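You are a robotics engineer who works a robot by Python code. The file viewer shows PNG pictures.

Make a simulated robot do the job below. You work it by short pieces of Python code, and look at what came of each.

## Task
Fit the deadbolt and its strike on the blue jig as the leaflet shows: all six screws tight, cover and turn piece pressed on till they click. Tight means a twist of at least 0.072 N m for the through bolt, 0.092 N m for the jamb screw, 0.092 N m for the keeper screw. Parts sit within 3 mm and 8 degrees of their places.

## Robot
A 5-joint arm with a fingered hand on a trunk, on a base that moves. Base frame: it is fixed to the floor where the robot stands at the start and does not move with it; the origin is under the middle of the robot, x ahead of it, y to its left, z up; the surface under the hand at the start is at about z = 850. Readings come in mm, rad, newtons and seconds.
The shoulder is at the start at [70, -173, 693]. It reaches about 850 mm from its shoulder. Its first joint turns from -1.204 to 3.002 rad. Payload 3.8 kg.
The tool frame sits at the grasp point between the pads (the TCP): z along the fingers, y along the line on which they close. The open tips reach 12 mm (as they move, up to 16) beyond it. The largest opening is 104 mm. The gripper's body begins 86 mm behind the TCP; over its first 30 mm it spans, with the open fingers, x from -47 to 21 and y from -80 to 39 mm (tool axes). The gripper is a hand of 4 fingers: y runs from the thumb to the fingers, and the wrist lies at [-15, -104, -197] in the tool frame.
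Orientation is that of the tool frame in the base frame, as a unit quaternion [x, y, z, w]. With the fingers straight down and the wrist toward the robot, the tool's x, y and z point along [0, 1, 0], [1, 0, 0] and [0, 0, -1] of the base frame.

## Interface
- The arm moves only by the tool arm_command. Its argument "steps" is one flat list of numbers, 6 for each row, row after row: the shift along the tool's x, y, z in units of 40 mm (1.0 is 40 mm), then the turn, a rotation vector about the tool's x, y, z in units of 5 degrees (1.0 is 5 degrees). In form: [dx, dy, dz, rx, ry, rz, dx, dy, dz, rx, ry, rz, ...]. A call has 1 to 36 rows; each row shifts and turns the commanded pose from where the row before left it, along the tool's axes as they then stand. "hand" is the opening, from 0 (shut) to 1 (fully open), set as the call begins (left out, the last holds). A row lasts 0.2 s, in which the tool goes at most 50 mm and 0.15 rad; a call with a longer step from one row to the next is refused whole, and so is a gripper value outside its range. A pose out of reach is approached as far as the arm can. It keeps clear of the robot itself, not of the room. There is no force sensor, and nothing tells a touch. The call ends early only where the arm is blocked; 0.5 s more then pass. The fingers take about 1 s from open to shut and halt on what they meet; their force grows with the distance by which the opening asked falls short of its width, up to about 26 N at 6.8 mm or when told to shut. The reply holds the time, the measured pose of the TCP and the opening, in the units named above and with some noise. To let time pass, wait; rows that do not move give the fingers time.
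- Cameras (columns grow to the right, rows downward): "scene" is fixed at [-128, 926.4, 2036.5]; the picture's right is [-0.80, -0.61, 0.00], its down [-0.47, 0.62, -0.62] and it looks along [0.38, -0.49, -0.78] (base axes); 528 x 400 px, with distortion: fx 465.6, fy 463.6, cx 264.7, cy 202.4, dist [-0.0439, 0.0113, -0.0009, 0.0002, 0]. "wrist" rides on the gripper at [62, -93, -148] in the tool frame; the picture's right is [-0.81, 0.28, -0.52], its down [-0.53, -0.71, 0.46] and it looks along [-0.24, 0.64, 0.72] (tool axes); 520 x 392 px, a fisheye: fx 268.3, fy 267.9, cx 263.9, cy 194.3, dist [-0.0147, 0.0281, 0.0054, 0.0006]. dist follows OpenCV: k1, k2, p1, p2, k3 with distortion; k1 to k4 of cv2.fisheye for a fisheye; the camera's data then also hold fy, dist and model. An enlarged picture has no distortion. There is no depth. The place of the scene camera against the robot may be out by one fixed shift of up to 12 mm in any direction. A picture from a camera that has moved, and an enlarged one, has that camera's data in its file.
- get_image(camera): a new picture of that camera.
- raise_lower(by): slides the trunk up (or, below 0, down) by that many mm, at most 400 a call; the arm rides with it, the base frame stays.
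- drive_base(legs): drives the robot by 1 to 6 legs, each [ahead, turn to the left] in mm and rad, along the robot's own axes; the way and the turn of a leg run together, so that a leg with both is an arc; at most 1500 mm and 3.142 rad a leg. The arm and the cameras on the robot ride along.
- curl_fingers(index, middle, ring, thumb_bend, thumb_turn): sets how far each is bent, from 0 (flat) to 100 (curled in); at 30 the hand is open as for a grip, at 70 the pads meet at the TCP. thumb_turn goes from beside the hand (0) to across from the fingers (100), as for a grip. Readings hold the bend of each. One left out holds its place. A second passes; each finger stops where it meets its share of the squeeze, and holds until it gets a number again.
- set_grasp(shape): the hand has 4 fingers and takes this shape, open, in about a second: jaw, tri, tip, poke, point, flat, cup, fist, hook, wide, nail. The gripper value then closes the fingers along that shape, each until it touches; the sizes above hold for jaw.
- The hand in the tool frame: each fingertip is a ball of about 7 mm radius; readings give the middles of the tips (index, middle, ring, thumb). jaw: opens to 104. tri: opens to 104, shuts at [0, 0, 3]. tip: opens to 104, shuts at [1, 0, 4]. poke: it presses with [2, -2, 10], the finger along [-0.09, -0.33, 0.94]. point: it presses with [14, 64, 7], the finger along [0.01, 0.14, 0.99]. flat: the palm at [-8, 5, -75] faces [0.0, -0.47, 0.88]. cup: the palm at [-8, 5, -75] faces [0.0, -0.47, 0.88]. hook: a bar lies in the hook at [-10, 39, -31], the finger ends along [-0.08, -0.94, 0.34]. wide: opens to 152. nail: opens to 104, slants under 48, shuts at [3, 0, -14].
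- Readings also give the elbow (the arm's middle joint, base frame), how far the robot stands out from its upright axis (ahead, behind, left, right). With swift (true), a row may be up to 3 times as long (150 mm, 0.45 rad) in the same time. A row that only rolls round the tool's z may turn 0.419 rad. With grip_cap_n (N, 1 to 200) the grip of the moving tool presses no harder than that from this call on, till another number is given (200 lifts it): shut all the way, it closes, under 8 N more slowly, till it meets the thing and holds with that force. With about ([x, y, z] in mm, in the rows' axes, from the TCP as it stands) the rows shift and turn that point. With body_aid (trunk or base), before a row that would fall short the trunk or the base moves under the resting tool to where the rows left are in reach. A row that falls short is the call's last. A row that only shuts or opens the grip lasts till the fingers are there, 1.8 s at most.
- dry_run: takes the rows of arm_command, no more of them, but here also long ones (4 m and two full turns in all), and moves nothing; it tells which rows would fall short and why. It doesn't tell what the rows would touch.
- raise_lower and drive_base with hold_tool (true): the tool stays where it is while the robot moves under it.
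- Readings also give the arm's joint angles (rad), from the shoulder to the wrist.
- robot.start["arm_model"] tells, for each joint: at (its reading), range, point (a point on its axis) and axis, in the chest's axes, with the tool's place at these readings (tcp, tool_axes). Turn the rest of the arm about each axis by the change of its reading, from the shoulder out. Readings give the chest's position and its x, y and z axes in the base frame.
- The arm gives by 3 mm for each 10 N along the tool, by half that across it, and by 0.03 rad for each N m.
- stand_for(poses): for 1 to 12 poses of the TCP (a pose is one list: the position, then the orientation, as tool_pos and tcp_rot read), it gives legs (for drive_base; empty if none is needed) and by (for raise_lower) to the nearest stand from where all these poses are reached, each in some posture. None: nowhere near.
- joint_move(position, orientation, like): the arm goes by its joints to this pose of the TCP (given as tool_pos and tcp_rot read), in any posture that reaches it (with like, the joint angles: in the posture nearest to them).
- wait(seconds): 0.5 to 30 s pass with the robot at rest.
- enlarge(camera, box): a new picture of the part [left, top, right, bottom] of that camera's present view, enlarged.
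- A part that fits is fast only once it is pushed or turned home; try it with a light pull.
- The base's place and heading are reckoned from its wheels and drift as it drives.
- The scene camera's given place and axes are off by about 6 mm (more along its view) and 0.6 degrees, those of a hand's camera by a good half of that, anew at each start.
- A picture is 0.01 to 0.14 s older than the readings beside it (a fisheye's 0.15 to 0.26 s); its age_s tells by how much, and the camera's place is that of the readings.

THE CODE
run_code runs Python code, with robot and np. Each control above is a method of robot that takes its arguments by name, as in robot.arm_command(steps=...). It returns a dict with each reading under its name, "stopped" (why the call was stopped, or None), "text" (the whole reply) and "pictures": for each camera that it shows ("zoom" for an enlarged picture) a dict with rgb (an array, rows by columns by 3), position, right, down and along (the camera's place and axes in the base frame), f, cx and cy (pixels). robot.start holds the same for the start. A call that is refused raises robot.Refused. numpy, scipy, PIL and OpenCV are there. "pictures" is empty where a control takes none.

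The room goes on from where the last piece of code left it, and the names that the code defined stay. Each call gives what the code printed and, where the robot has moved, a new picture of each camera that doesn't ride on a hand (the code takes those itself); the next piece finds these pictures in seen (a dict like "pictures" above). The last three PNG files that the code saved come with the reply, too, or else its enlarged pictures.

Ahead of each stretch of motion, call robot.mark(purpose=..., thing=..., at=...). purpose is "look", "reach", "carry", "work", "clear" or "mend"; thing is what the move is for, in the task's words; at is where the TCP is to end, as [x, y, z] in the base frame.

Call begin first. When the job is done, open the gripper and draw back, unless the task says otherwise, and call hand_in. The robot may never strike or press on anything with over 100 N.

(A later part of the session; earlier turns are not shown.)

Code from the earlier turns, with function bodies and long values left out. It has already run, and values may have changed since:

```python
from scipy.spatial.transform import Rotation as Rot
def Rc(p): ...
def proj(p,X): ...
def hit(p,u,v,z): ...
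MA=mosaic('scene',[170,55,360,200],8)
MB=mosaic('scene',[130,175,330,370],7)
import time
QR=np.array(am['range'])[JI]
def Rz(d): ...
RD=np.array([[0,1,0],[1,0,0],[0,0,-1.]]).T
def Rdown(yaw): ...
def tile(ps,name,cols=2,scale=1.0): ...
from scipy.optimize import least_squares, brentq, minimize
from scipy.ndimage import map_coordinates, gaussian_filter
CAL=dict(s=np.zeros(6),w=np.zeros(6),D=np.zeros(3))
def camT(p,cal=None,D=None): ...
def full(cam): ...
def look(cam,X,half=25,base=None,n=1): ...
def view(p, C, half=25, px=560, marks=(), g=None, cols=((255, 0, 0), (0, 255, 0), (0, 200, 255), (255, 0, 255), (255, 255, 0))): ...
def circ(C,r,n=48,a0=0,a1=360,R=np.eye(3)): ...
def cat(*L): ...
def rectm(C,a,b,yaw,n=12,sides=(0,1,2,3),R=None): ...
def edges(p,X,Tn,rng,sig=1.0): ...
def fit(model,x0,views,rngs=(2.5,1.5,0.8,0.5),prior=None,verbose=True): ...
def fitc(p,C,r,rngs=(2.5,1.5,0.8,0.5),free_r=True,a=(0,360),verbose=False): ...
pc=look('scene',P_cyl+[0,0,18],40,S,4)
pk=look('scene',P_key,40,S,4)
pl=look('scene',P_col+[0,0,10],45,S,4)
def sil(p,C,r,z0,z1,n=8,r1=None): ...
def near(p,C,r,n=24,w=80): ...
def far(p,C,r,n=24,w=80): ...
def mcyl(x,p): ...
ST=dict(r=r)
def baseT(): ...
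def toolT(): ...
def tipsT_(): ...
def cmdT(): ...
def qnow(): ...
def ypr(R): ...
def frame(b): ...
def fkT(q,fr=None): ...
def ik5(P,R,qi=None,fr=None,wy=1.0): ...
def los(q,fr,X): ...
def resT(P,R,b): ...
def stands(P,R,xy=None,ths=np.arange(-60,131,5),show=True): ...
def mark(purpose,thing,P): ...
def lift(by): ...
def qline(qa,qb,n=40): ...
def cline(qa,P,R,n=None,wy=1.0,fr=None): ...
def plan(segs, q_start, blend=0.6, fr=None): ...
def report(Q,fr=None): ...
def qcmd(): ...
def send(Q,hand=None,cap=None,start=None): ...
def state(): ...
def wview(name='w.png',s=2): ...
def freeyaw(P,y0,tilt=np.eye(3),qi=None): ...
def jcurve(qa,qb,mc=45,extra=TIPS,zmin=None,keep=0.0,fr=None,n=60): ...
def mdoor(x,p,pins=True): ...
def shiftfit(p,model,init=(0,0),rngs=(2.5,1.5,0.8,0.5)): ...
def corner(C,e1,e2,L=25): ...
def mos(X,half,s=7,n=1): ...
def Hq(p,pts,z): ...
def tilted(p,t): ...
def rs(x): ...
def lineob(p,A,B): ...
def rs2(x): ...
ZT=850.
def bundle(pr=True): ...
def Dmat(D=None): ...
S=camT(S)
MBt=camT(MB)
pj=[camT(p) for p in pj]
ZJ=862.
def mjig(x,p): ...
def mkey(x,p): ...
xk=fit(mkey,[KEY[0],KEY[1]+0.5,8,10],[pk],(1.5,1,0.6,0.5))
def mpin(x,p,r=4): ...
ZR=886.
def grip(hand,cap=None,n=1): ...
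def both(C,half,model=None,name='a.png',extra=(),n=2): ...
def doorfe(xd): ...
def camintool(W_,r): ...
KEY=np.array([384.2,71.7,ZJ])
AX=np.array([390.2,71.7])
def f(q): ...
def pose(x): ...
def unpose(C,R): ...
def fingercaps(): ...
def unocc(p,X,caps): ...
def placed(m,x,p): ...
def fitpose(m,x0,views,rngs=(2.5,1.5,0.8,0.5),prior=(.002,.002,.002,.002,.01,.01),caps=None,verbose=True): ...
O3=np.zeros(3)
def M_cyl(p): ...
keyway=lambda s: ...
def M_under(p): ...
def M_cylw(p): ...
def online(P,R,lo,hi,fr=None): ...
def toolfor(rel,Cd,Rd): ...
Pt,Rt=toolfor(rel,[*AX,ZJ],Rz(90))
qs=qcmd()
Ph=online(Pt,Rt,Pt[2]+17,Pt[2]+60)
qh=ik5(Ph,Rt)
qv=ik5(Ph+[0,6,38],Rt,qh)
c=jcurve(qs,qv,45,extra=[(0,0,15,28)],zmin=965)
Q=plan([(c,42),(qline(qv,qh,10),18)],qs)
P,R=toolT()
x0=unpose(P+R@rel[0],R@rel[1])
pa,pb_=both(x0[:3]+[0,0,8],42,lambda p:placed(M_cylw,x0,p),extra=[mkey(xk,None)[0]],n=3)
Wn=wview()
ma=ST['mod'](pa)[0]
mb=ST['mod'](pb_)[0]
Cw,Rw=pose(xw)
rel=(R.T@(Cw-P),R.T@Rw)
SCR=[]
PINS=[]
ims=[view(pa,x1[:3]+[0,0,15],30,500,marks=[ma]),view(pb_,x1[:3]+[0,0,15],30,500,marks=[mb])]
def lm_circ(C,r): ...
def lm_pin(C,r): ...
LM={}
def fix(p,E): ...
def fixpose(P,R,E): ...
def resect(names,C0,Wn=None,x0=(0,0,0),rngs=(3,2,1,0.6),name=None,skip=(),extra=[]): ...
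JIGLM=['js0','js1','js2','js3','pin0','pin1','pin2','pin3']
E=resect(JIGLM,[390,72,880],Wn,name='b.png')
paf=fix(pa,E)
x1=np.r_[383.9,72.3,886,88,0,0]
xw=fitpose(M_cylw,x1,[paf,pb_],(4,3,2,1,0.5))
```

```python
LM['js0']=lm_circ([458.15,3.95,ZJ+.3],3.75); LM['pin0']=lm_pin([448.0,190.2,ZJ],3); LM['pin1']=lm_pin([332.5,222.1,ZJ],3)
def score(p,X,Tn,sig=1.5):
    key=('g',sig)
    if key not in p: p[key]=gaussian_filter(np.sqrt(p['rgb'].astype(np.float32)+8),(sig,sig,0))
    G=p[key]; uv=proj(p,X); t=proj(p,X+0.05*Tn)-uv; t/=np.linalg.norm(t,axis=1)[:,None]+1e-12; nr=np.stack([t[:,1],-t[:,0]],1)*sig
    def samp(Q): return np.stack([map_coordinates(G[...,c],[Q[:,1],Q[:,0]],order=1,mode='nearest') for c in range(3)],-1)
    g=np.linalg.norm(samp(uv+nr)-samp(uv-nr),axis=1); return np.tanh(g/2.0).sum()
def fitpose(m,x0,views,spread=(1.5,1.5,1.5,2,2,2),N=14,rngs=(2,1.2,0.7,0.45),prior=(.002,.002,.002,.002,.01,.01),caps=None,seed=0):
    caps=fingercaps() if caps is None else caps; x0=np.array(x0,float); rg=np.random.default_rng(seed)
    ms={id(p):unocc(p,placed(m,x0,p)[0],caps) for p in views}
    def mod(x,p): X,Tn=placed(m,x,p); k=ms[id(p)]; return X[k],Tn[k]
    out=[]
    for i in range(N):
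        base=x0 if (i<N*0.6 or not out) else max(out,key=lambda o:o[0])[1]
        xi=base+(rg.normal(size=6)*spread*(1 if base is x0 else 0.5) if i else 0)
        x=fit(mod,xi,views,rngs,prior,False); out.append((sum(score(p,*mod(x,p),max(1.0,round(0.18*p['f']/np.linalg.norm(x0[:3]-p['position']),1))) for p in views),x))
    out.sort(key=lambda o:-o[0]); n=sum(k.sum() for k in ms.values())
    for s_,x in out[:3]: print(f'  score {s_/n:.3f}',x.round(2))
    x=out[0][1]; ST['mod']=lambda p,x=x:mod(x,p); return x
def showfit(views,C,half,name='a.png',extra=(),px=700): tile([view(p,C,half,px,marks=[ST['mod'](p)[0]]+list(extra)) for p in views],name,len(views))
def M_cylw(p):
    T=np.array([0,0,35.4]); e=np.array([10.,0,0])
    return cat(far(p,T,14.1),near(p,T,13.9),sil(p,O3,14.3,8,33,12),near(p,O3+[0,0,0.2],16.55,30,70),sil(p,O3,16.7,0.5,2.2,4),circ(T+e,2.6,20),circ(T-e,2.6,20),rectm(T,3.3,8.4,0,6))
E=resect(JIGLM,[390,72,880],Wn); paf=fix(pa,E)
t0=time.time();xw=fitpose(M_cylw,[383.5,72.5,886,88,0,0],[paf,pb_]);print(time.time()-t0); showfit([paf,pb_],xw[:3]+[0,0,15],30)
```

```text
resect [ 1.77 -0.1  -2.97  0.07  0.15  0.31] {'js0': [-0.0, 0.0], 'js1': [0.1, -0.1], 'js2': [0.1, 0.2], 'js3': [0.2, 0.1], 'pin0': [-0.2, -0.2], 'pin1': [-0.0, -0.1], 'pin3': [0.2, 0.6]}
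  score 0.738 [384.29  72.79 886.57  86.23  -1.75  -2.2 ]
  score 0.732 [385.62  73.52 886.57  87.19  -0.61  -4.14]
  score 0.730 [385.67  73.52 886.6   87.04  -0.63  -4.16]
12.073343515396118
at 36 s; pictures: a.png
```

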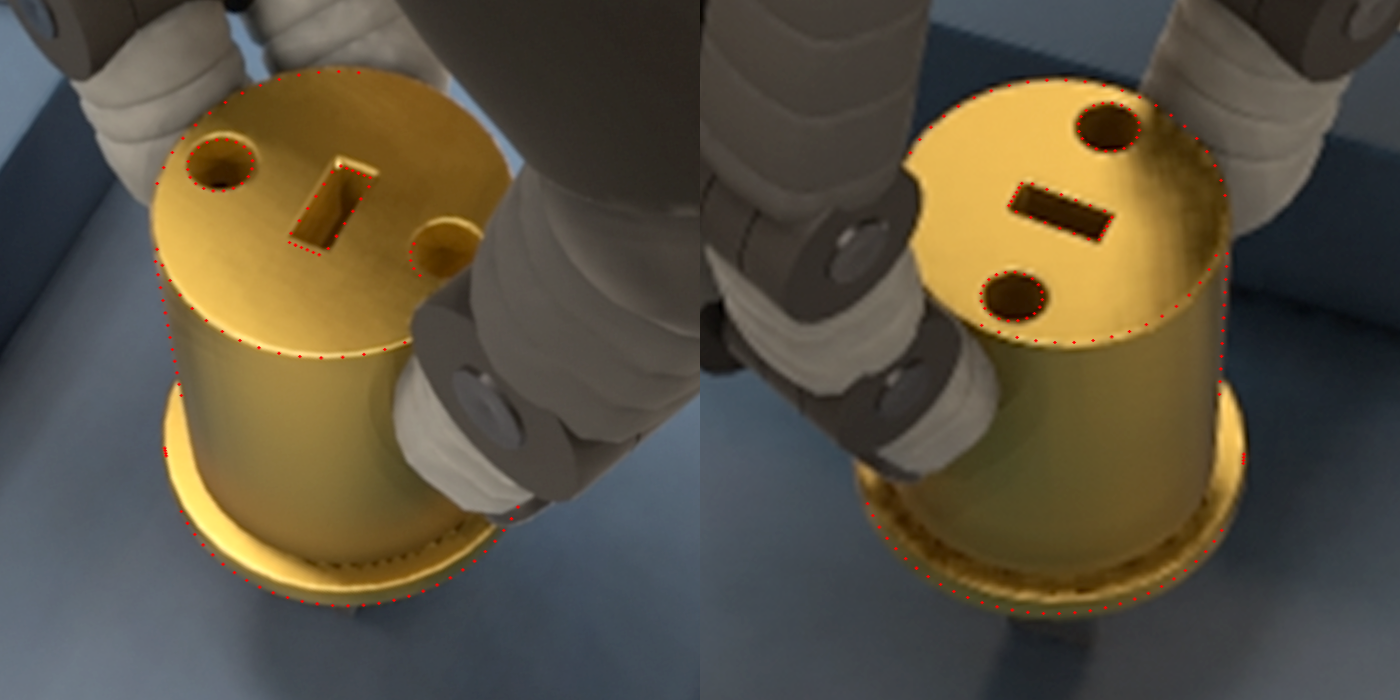

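```python
def corrected(x,Cd,Rd,gain=1.0):
    Pc,Rcm=ST['cmd']; C,R=pose(x); dR=Rot.from_rotvec(Rot.from_matrix(Rd@R.T).as_rotvec()*gain).as_matrix()
    return np.asarray(Cd,float)+dR@(Pc-C),dR@Rcm
def partafter(x,q):
    Pc,Rcm=ST['cmd']; C,R=pose(x); P2,R2=fkT(q); dR=R2@Rcm.T; return unpose(P2+dR@(C-Pc),dR@R)
def ikpart(x,Cd,Rd,qi,wy=1.0,wz=20,wt=1.0,off=O3):
    # joints that put the part's point `off` at Cd, with its attitude as near Rd as the arm allows
    def f(q):
        C,R=pose(partafter(x,q)); e=np.degrees(Rot.from_matrix(R@Rd.T).as_rotvec()); d=C+R@off-Cd; return np.r_[d[:2]*20,d[2]*wz,e[:2]*wt,e[2]*wy]
    return least_squares(f,qi,bounds=(QR[:,0]+0.01,QR[:,1]-0.01)).x
qs=qcmd()
for z in (876,880,884,890,900,910):
    q=ikpart(xw,np.array([*AX,z]),Rz(90),qs); print(z,partafter(xw,q).round(2),q.round(2))
```

```text
876 [390.2   71.7  876.    88.45   1.37  -2.68] [-0.81  0.64  1.88 -0.34  0.7 ]
880 [390.2   71.7  880.    88.59   1.34  -2.46] [-0.82  0.66  1.89 -0.35  0.71]
884 [390.2   71.7  884.    88.73   1.29  -2.23] [-0.83  0.67  1.9  -0.35  0.73]
890 [390.2   71.7  890.    88.96   1.2   -1.88] [-0.84  0.7   1.93 -0.36  0.75]
900 [390.2   71.7  900.    89.33   0.94  -1.25] [-0.86  0.74  1.96 -0.38  0.8 ]
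910 [390.2   71.7  910.    89.7    0.52  -0.59] [-0.88  0.79  2.   -0.41  0.85]
at 36 s; pictures: scene
```

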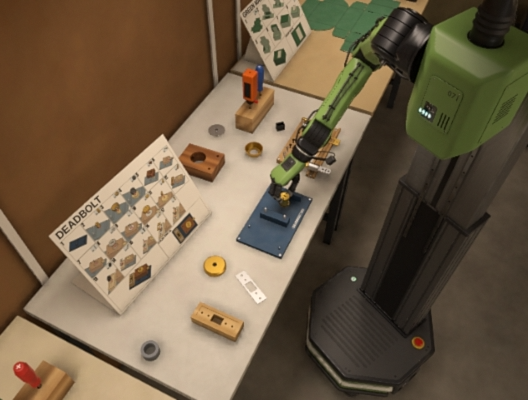

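```python
def predict(x):
    # part pose after the last move, from the change of the commanded pose
    return x
def moveto(q,v=8):
    Q=plan([(qline(ST['q'],q,12),v)],ST['q']); return send(Q)
ST['q']=qs
KW=np.array([0,6.,0])
q=ikpart(xw,np.array([KEY[0],KEY[1],877.5]),Rz(90),qs,wy=0.6,off=KW); xp=partafter(xw,q); print(xp)
moveto(q)
def meas(m,xp,C,half,names=JIGLM,off=O3,name='a.png',x0=None,extra=(),**kw):
    Wn=full('wrist'); E=resect(names,C,Wn,x0=ST.get('E',(0,O3))[1][:3] if x0 is None else x0); ST['E']=E; ST['Wn']=Wn
    a=fix(look('wrist',C+E[1][:3],half*1.3,Wn,3),E); b=look('scene',C,half*1.3,S,4); ST['views']=[a,b]
    x=fitpose(m,xp,[a,b],**kw); Cx,Rx_=pose(x); print('point',(Cx+Rx_@off).round(2)); showfit([a,b],C,half,name,extra); return x
ST['E']=E
xw=meas(M_cylw,xp,xp[:3]+[0,0,16],30,off=KW)
```

```text
[390.188  71.382 877.693  87.      0.971  -1.89 ]
t 36.8 tool [393.41  69.13 909.2 ] ypr [58.34  0.72  4.64] gap 16.3 base [  -8.09    1.04   63.07 1475.4 ]
resect [ 1.82 -0.45 -0.2   0.15  0.02  0.3 ] {'js0': [-0.0, 0.1], 'js1': [0.0, -0.0], 'js2': [0.0, 0.2], 'js3': [0.1, 0.1], 'pin0': [-0.2, -0.3], 'pin1': [-0.1, -0.1], 'pin2': [0.4, 0.6], 'pin3': [0.2, 0.7]}
  score 0.703 [392.3   71.09 877.5   90.6    2.12  -2.92]
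  score 0.702 [392.25  71.07 877.55  90.37   2.01  -2.79]
  score 0.702 [392.28  71.09 877.52  90.53   2.07  -2.89]
point [386.31  71.04 877.2 ]
at 37 s; pictures: scene, a.png
```

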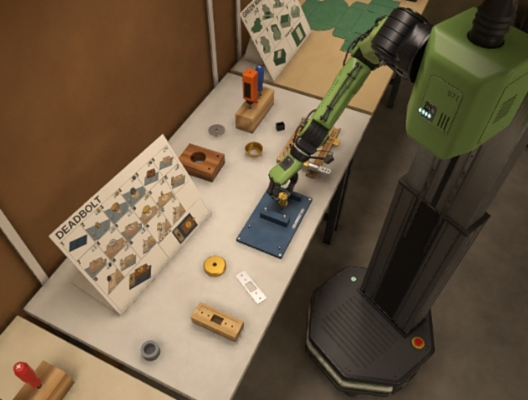

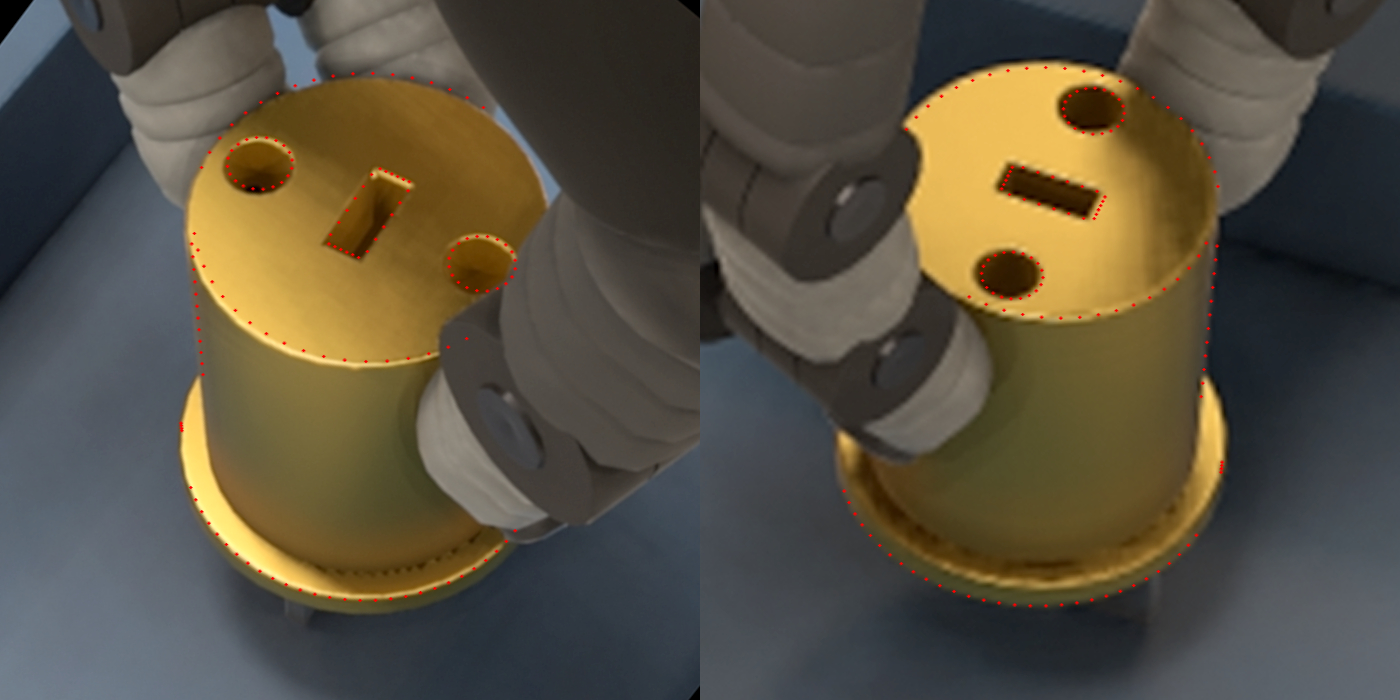

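```python
JC=np.array([390.3,121.8,ZJ])
nom=[JC+[68,-118,.3],JC+[-68,-118,.3],JC+[-68,118,.3],JC+[68,118,.3]]
psc=[look('scene',X,30,S,8) for X in nom]
def centroid(p,X,r=3.75):
    return fitc(p,X,r,(1.0,0.7,0.5),free_r=False)[0]
obs=[centroid(p,X) for p,X in zip(psc,nom)]; print(np.array(obs)-nom)
def f(x):
    return np.concatenate([np.cross(X-(S['position']+x[:3]),Rz(x[3])@(o-S['position'])/np.linalg.norm(o-S['position'])) for X,o in zip(nom,obs)]+[[x[3]*10]])
s=least_squares(f,np.zeros(4)); print(s.x,s.fun.round(2))
OLDS=S['position'].copy(); CAL['s'][:3]+=s.x[:3]; S=camT(S); MAt=camT(MA);MBt=camT(MB)
for n_ in ('pc','pk','pl','pr','pd','pjig','pjamb','prf','pcv','ppl'): globals()[n_]=camT(globals()[n_])
pj=[camT(p) for p in pj]
AX=JC[:2]+[0,-50]; KEY=JC+[-6,-50,0]
for i,X in enumerate(nom): LM[f'js{i}']=lm_circ(X,3.75)
PINS=[JC+[58,69,0],JC+[-58,101,0],JC+[32,8,24],JC+[-32,8,24]]
Wn=ST['Wn']; E=resect(['js0','js1','js2','js3'],KEY,Wn,x0=ST['E'][1][:3])
ims=[]
for X,p,rr,h in zip(PINS,pj,(3,3,4,4),(12,12,16,16)):
    w=fix(look('wrist',X+[0,0,7]+E[1][:3],20,Wn,3),E)
    for q_ in (p,w): ims.append(view(q_,X+[0,0,7],11,420,marks=[mpin(X,q_,rr)[0],circ(X+[0,0,h],rr*0.45,16)[0]]))
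tile(ims,'a.png',4)
xk=fit(mkey,[KEY[0],KEY[1],8,11],[pk],(1.0,0.6,0.5))
xc=fit(mcyl,[568,21.6,35.5,13,14.45,17],[pc])
```

```text
[[ 0.345  0.708  0.   ]
 [ 0.094  0.232  0.   ]
 [ 0.118 -0.518  0.   ]
 [-0.092 -0.673  0.   ]]
[-0.981  2.655  3.615 -0.011] [ 0.3  -0.32  0.36 -0.04  0.2  -0.17 -0.06  0.16 -0.11 -0.21 -0.02 -0.06 -0.11]
resect [ 2.29 -0.3  -1.27  0.7  -0.66  0.37] {'js0': [0.0, -0.0], 'js1': [0.0, 0.1], 'js2': [-0.1, -0.1], 'js3': [0.3, -0.5]}
fit [384.18  72.18   7.96  11.09] med 0.01
fit [567.77  21.85  35.72  13.7   14.37  16.79] med 0.0
at 37 s; pictures: a.png
```

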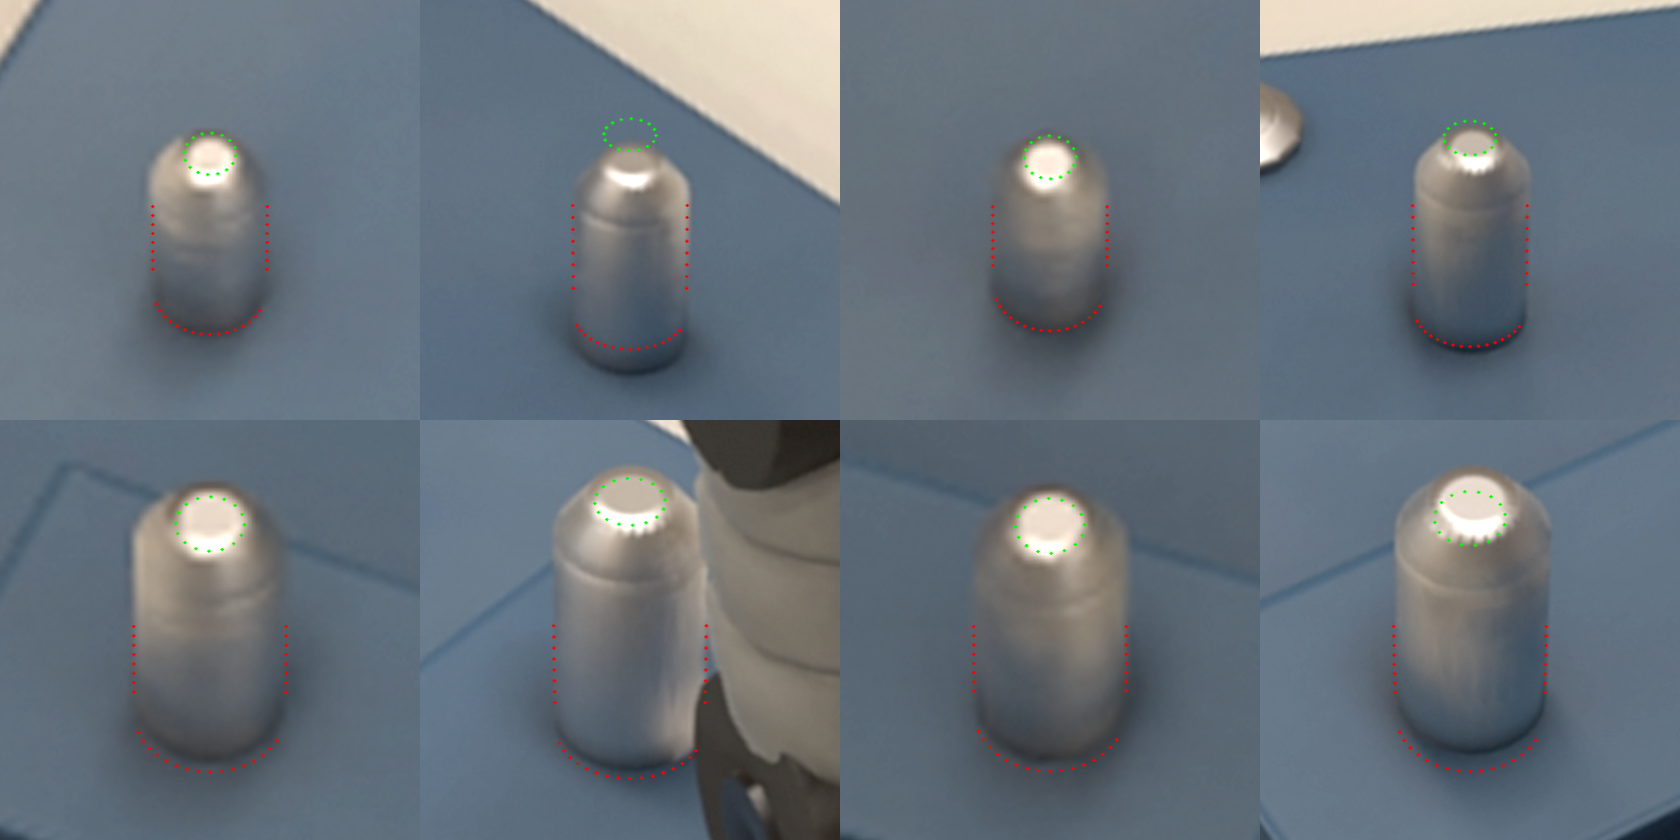

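```python
def fit(model,x0,views,rngs=(2.5,1.5,0.8,0.5),prior=None,verbose=True,xp=None):
    x=np.array(x0,float); xi=x.copy() if xp is None else np.asarray(xp,float); pr=np.broadcast_to(0.002 if prior is None else np.asarray(prior,float),x.shape)
    for rng in rngs:
        obs=[edges(p,*model(x,p),rng) for p in views]; wt=np.concatenate([o[2] for o in obs]); c=max(rng/4,0.15)
        def res(x): return np.concatenate([((proj(p,model(x,p)[0])-E)*nr).sum(1)/sc for p,(E,nr,_,sc) in zip(views,obs)])
        r0=res(x); J=np.stack([(res(x+0.01*e)-r0)/0.01 for e in np.eye(len(x))],1); d=np.zeros(len(x))
        for it in range(8):
            r=r0+J@d; w=wt**2/(1+(r/(c*(3 if it<2 else 1)))**2)
            d=np.linalg.solve(J.T@(J*w[:,None])+np.diag(pr**2),-J.T@(w*r0)-pr**2*(x-xi))
        x=x+d
    if verbose: print('fit',x.round(2),'med',np.median(abs(r[wt>0.3])).round(3))
    return x
ZR=887.
PINS=[JC+[58,69,0],JC+[-58,101,0],JC+[32,8,25],JC+[-32,8,25]]
def lm_pin(C,r,h): C=np.array(C,float); return dict(C=C+[0,0,7],half=14,m=lambda p:cat(sil(p,C,r,C[2]+1,C[2]+h-4,12),near(p,C,r,10,60)))
for i,(X,rr,h) in enumerate(zip(PINS,(3,3,4,4),(12,12,15,15))): LM[f'pin{i}']=lm_pin(X,rr,h)
for i in range(4): print(shiftfit(pj[i],LM[f'pin{i}']['m'](pj[i]),rngs=(1,0.6)))
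def resect(names,C0,Wn=None,x0=(0,0,0),rngs=(3,2,1,0.6),name=None,skip=(),extra=[],tp=0.05):
    Wn=Wn or full('wrist'); caps=fingercaps()+list(extra); vs=[]; C0=np.asarray(C0,float); x0=np.asarray(x0,float)
    for k in names:
        l=LM[k]; uv=proj(Wn,l['C']+x0)[0]
        if k in skip or not(14<uv[0]<506 and 14<uv[1]<378) or Wn['along']@(l['C']-Wn['position'])<0.45*np.linalg.norm(l['C']-Wn['position']): continue
        X,Tn=l['m'](Wn); ok=unocc(Wn,X+x0,caps)
        if ok.mean()<0.55: continue
        p=look('wrist',l['C']+x0,l['half']*1.3,Wn,2); p['lm']=(X[ok],Tn[ok]);p['k']=k; vs.append(p)
    def mod(x,p):
        dR=Rot.from_rotvec(np.radians(x[3:])).as_matrix(); return C0+(p['lm'][0]-C0)@dR.T+x[:3],p['lm'][1]@dR.T
    x=fit(mod,np.r_[x0,0,0,0],vs,rngs,prior=(tp,tp,.25,2.5,2.5,1.0),verbose=False)
    print('resect',x.round(2),{p['k']:shiftfit(p,mod(x,p),rngs=(1,0.6))[:2].round(1).tolist() for p in vs})
    if name: tile([view(p,LM[p['k']]['C']+x[:3],LM[p['k']]['half'],280,marks=[mod(x,p)[0]]) for p in vs],name,6)
    return C0,x
def M_cylw(p):
    T=np.array([0,0,35.6]); e=np.array([10.,0,0])
    return cat(far(p,T,14.2),sil(p,O3,14.4,8,33,16),near(p,O3+[0,0,0.2],16.6,24,70),sil(p,O3,16.75,0.6,2.2,10),circ(T+e,2.6,20),circ(T-e,2.6,20),rectm(T,3.3,8.4,0,6))
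xw=meas(M_cylw,xw,xw[:3]+[0,0,16],28,off=KW,N=24,extra=[mkey(np.r_[KEY[:2],8,11],None)[0]])
```

```text
[-0.076  0.34   0.   ]
[0.07  0.329 0.   ]
[-0.184  0.24   0.   ]
[-0.072  0.299  0.   ]
resect [ 2.13 -0.37 -0.84  0.14 -0.01  0.3 ] {'js0': [0.0, 0.1], 'js1': [-0.0, 0.0], 'js2': [-0.1, 0.4], 'js3': [0.2, 0.1], 'pin0': [-0.4, -0.4], 'pin1': [-0.0, -0.2], 'pin3': [-0.0, -0.1]}
  score 0.745 [392.28  71.13 877.55  91.36   2.11  -2.42]
  score 0.744 [392.27  71.12 877.6   91.47   2.03  -2.5 ]
  score 0.738 [392.25  71.12 877.62  91.12   2.05  -2.2 ]
point [386.28  70.99 877.29]
at 37 s; pictures: a.png
```

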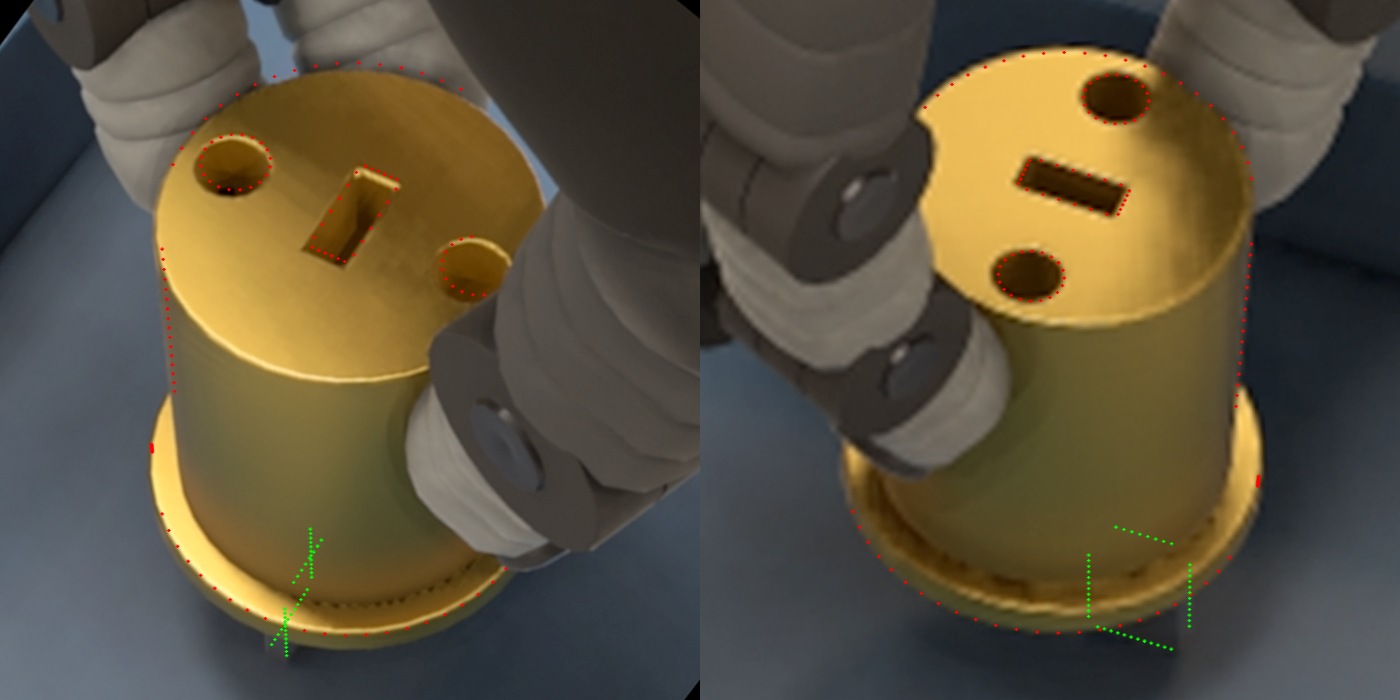

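```python
def nudge(x,target,Rd,off=O3,wy=0.6,wt=1.0,v=6,rot=True):
    qs=ik5(*ST['cmd'],qnow()); ST['q']=qs
    C,R=pose(x)
    q=ikpart(x,np.asarray(target,float),Rd if rot else R,qs,wy=wy,wt=wt,off=off); xp=partafter(x,q); print('expect',xp.round(2),'cmd',fkT(q)[0].round(2)); moveto(q,v); return xp
xp=nudge(xw,[KEY[0],KEY[1],875.3],Rz(90),KW)
xw=meas(M_cylw,xp,xp[:3]+[0,0,16],28,off=KW,N=20,extra=[mkey(np.r_[KEY[:2],8,11],None)[0]])
```

```text
expect [390.29  71.58 875.45  87.95   0.65  -1.42] cmd [391.35  70.07 908.54]
t 37.8 tool [392.19  70.19 908.4 ] ypr [55.32 -0.23  3.58] gap 16.3 base [  -8.19    1.06   63.07 1475.4 ]
resect [ 1.47  0.84 -2.45 -0.03  0.15 -0.66] {'js0': [0.0, 0.1], 'js1': [-0.0, 0.0], 'js2': [0.0, 0.6], 'js3': [-0.1, -0.2], 'pin0': [-0.5, -0.5], 'pin1': [0.0, 0.0], 'pin2': [-0.2, -0.2], 'pin3': [0.1, 0.1]}
  score 0.748 [390.07  71.17 875.63  86.81  -0.24  -0.87]
  score 0.744 [390.08  71.17 875.64  86.87  -0.25  -0.99]
  score 0.708 [391.49  71.93 875.68  87.48   1.11  -3.34]
point [384.08  71.5  875.54]
at 38 s; pictures: scene, a.png
```

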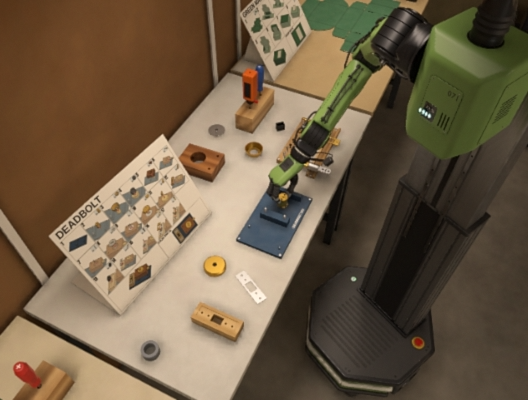

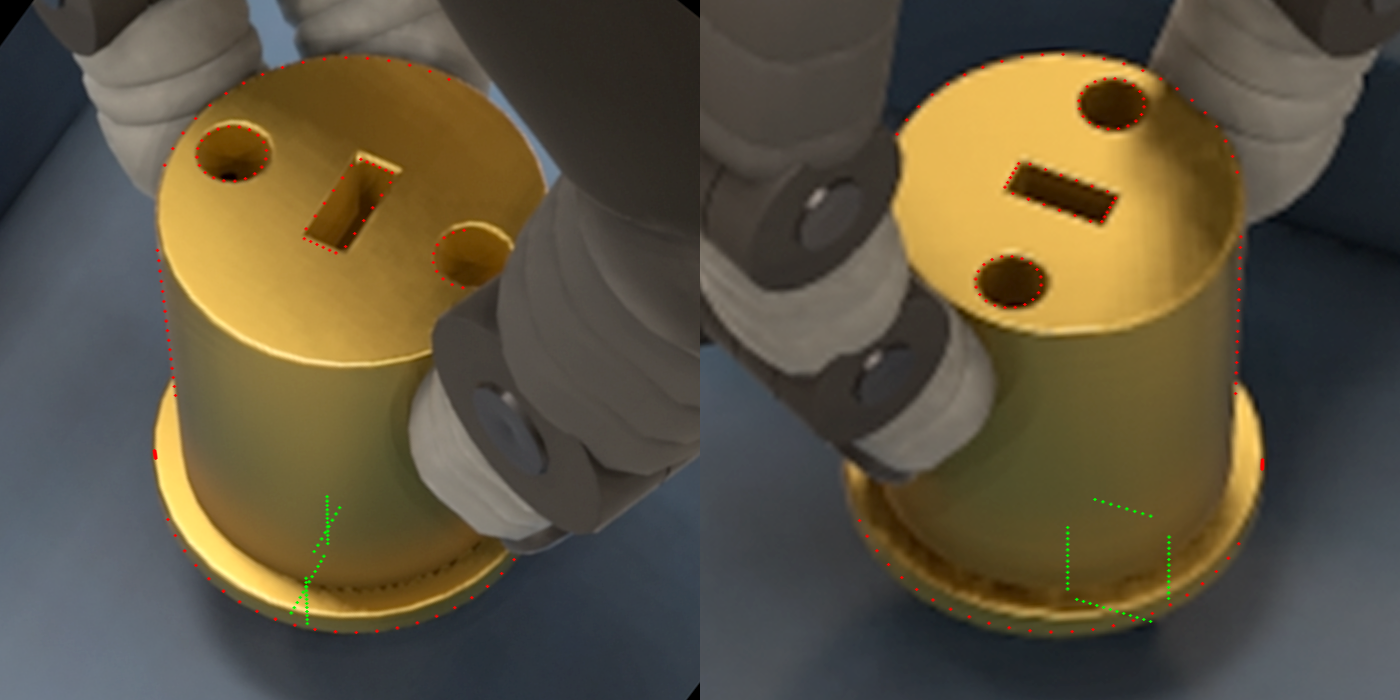

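```python
def sink(dz):
    P,R=ST['cmd']; r=lift(-dz); ST['cmd']=(P-[0,0,dz],R); state()
mark('carry','cylinder',ST['cmd'][0]-[0,0,14]); sink(7)
xp=xw-[0,0,7,0,0,0]; xw=meas(M_cylw,xp,xp[:3]+[0,0,16],28,off=KW,N=12)
```

```text
t 38.5 tool [391.82  71.38 901.8 ] ypr [55.07 -0.11  3.54] gap 16.3 base [  -8.01    0.93   63.07 1469.9 ]
resect [ 1.09  0.2  -2.14  0.11  0.02  0.22] {'js0': [0.1, 0.1], 'js1': [-0.0, -0.0], 'js2': [-0.1, 0.6], 'js3': [0.1, 0.1], 'pin0': [-0.4, -0.4], 'pin1': [-0.0, -0.1], 'pin2': [-0.2, -0.2], 'pin3': [0.0, -0.0]}
  score 0.790 [390.49  72.18 868.43  88.03   0.51  -1.89]
  score 0.760 [390.82  72.36 868.46  88.26   0.81  -2.36]
  score 0.759 [390.82  72.38 868.48  88.11   0.83  -2.41]
point [384.5   72.39 868.24]
at 39 s; pictures: scene, a.png
```

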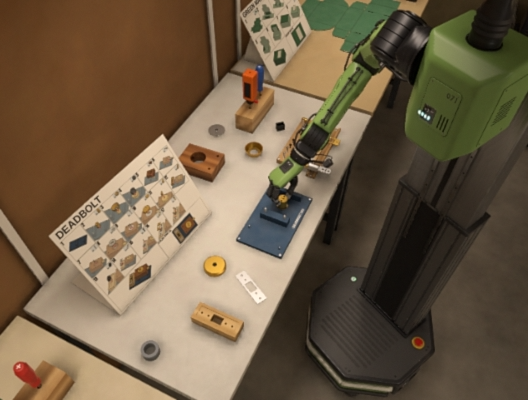

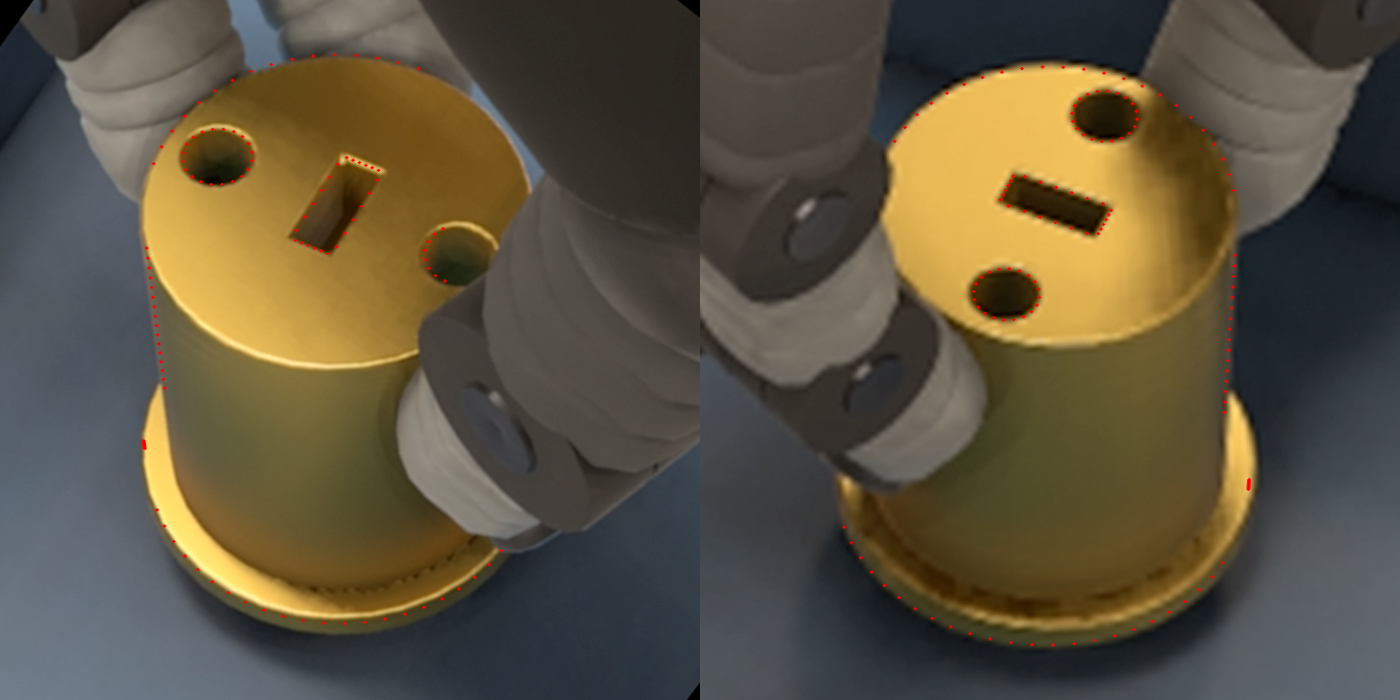

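```python
sink(7.3)
xp=xw-[0,0,6.4,0,0,0]; xw=meas(M_cylw,xp,xp[:3]+[0,0,16],28,off=KW,N=10)
def mcol(x,p):
    C=np.array([x[0],x[1],ZT]); T=C+[0,0,x[2]]
    return cat(circ(T,x[3]),far(p,C,x[4],16,55),near(p,C,x[5],16,35))
xl=fit(mcol,[583.8,-120,22,32.5,15,25],[pl],(2,1.2,0.8,0.5))
tile([view(pl,[xl[0],xl[1],860],38,600,marks=[mcol(xl,pl)[0]])],'b.png',1)
def yawscan(P,yaws=np.arange(-60,121,10),th=None,tilt=np.eye(3)):
    for y in yaws:
        o=stands(P,Rdown(y)@tilt,ths=[baseT()[2] if th is None else th],show=False)
        for b,q in o:
            s=resT(np.array(P),Rdown(y)@tilt,b); g=[np.degrees(resT(np.array(P)+d,Rdown(y)@tilt,b)[1]-s[1]) for d in np.eye(3)]
            print(f'  yaw {y} h {b[3]:.0f}',q.round(2),np.round(g,2),'los',los(q,frame(b),np.array(P)-[0,0,15]))
print('collar pick');yawscan([583.8,-120,871.]);print('collar place');yawscan([390.3,71.8,886.])
```

```text
t 39.3 tool [392.29  70.68 896.4 ] ypr [55.32 -0.23  3.58] gap 16.2 base [  -8.46    0.2    63.07 1458.2 ]
resect [ 0.72 -0.2  -1.29  0.02  0.08  0.24] {'js0': [0.0, 0.0], 'js1': [-0.0, 0.0], 'js2': [-0.1, 0.6], 'js3': [0.1, -0.0], 'pin0': [-0.4, -0.4], 'pin1': [-0.0, 0.0], 'pin2': [-0.2, -0.2], 'pin3': [0.0, -0.0]}
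  score 0.753 [390.39  72.14 861.92  91.05   0.45  -1.  ]
  score 0.751 [390.45  72.18 861.94  91.07   0.53  -1.12]
  score 0.741 [390.74  72.35 861.93  91.23   0.8   -1.57]
point [384.39  72.03 861.82]
fit [ 583.09 -118.31   21.73   32.4    14.94   24.9 ] med 0.02
collar pick
  yaw -10 h 1458 [-0.78  0.92  1.46 -0.7   1.94] [0.1  0.04 0.04] los 31
  yaw 40 h 1470 [-0.78  0.92  1.14  0.13  1.23] [ 0.14  0.04 -0.16] los 47
  yaw 50 h 1449 [-0.85  0.99  1.15  0.26  1.17] [ 0.17  0.05 -0.22] los 43
  yaw 60 h 1429 [-0.91  1.07  1.15  0.38  1.11] [ 0.2   0.04 -0.3 ] los 39
  yaw 70 h 1410 [-0.96  1.14  1.14  0.51  1.04] [ 0.25  0.03 -0.39] los 35
  yaw 80 h 1391 [-1.01  1.21  1.12  0.64  0.96] [ 0.33  0.01 -0.51] los 31
collar place
  yaw 60 h 1393 [-0.9   0.87  2.13 -0.6   0.91] [ 0.02  0.17 -0.1 ] los 29
  yaw 70 h 1377 [-0.97  1.04  2.15 -0.49  0.94] [-0.03  0.26 -0.22] los 24
  yaw 80 h 1370 [-1.02  1.17  2.13 -0.37  0.93] [-0.08  0.36 -0.39] los 20
  yaw 90 h 1366 [-1.06  1.29  2.1  -0.24  0.9 ] [-0.13  0.5  -0.66] los 15
at 39 s; pictures: scene, a.png, b.png
```

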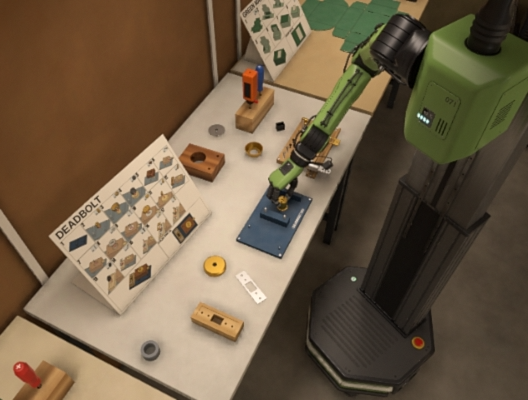

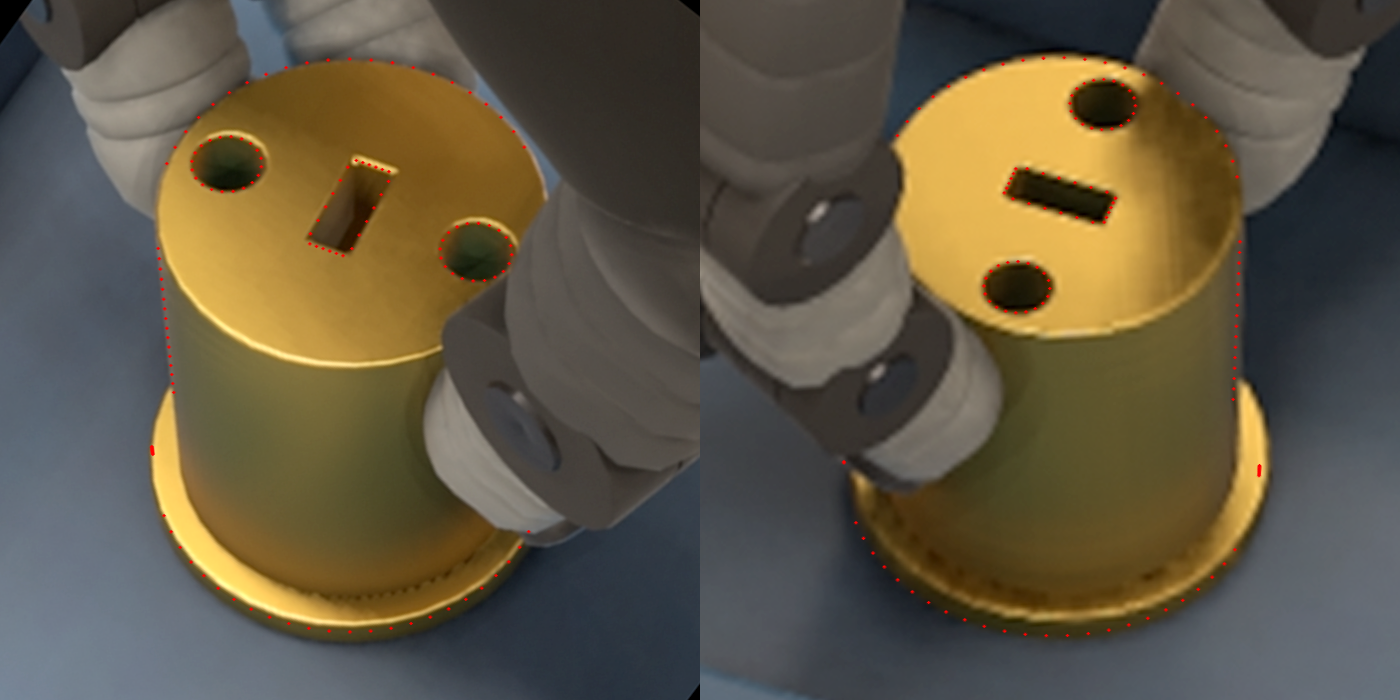

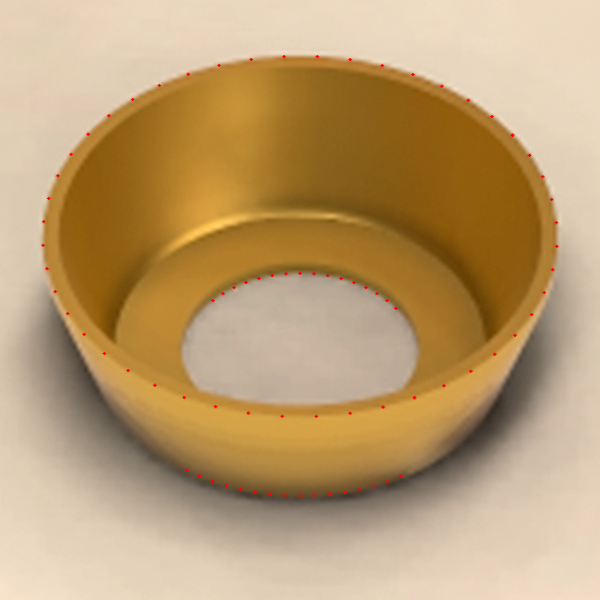

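```python
COL=np.array([xl[0],xl[1],ZT])
def absorb():
    # fold the last picture-based correction into the drift estimate
    C0,x=ST['E']; CAL['D']=CAL['D']-np.array([x[0],x[1],0,x[2]]); ST['E']=(C0,np.zeros(6)); P,R=ST['cmd']; ST['cmd']=(P-x[:3],R)
print(ST['cmd'][0],cmdT()[0],toolT()[0])
mark('clear','cylinder',ST['cmd'][0]+[0,0,35]); grip(0.42)
CAL['D'][3]+=0.8
qs=qcmd(); Pc,Rc0=ST['cmd']
up=cline(qs,Pc+[0,0,32],Rc0)
Pg=COL+[0,0,21.5]; qg=freeyaw(Pg,45); Rg=fkT(qg)[1]; print(qg,ypr(Rg))
qh=ik5(Pg+[0,0,32],Rg,qg); print(ypr(fkT(qh)[1]))
c=jcurve(up[-1],qh,30,zmin=935)
Q=plan([(up,20),(c,42)],qs); report(Q)
mark('reach','collar',Pg)
send(Q[:3]) if False else None
print(np.array([fkT(q)[0] for q in Q]).round(0))
```

```text
[391.348  70.072 894.243] [391.546  70.714 894.01 ] [392.287  70.677 896.4  ]
t 40.8 tool [391.76  70.07 894.4 ] ypr [55.32 -0.12  3.53] gap 43.3 base [  -8.34    0.28   63.07 1458.5 ]
[[8.7, 29.6, 4.8], [-9.3, 28.9, 4.2], [-25.3, -7.2, -56.2], [0.8, -29.9, 3.5]] [53.0, 53.0, 95.0, 52.0, 100.0]
[-0.818  0.961  1.154  0.192  1.196] [45.509  0.     0.   ]
[47.039 -5.217 -1.842]
rows 12 clear (58, 'drv') end [ 583.1 -118.3  903.5] [47.04 -5.22 -1.84] [-0.97  1.12  1.25  0.19  1.38]
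[[ 391.   71.  905.]
 [ 395.   72.  924.]
 [ 414.   71.  935.]
 [ 448.   57.  940.]
 [ 485.   37.  942.]
 [ 522.   16.  945.]
 [ 557.   -7.  947.]
 [ 584.  -38.  944.]
 [ 596.  -71.  934.]
 [ 594.  -97.  921.]
 [ 587. -113.  909.]
 [ 583. -118.  903.]]
at 41 s; pictures: scene
```

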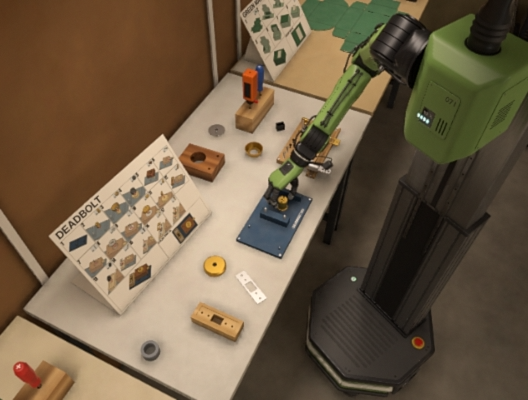

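```python
mark('clear','cylinder',Pc+[0,0,32]); send(plan([(up,22)],qs))
mark('reach','collar',Pg); send(plan([(c,42)],up[-1]),hand=0.82)
Wn=wview()
def M_col(p): return cat(circ([0,0,21.8],32.4),far(p,O3,15,16,55),near(p,O3,24.9,12,30))
xl6=np.r_[COL,0,0,0]
pa,pb_=both(COL+[0,0,12],48,lambda p:placed(M_col,xl6,p),extra=[tipsT_()])
pcy=look('scene',[*AX,880],30,S,6); xcy=fitpose(M_cylw,[*AX,ZJ,90,0,0],[pcy],prior=(.01,.01,3,.002,3,3),spread=(.5,.5,0,1,0,0),caps=[],N=5); showfit([pcy],[*AX,880],26,'b.png',px=500)
```

```text
t 41.8 tool [392.9   70.15 927.2 ] ypr [55.79 -1.39  2.32] gap 43.3 base [  -8.13    0.34   63.07 1459.3 ]
t 43.5 tool [552.49  -4.01 946.2 ] ypr [71.18 -1.63 -4.3 ] gap 85.3 base [  -8.74    0.36   63.07 1459.  ]
  score 0.824 [389.71  71.93 862.    92.61   0.    -0.01]
  score 0.823 [389.71  71.92 862.    92.69  -0.    -0.02]
  score 0.823 [389.72  71.93 862.    92.59  -0.    -0.02]
at 44 s; pictures: scene, w.png, a.png, b.png
```

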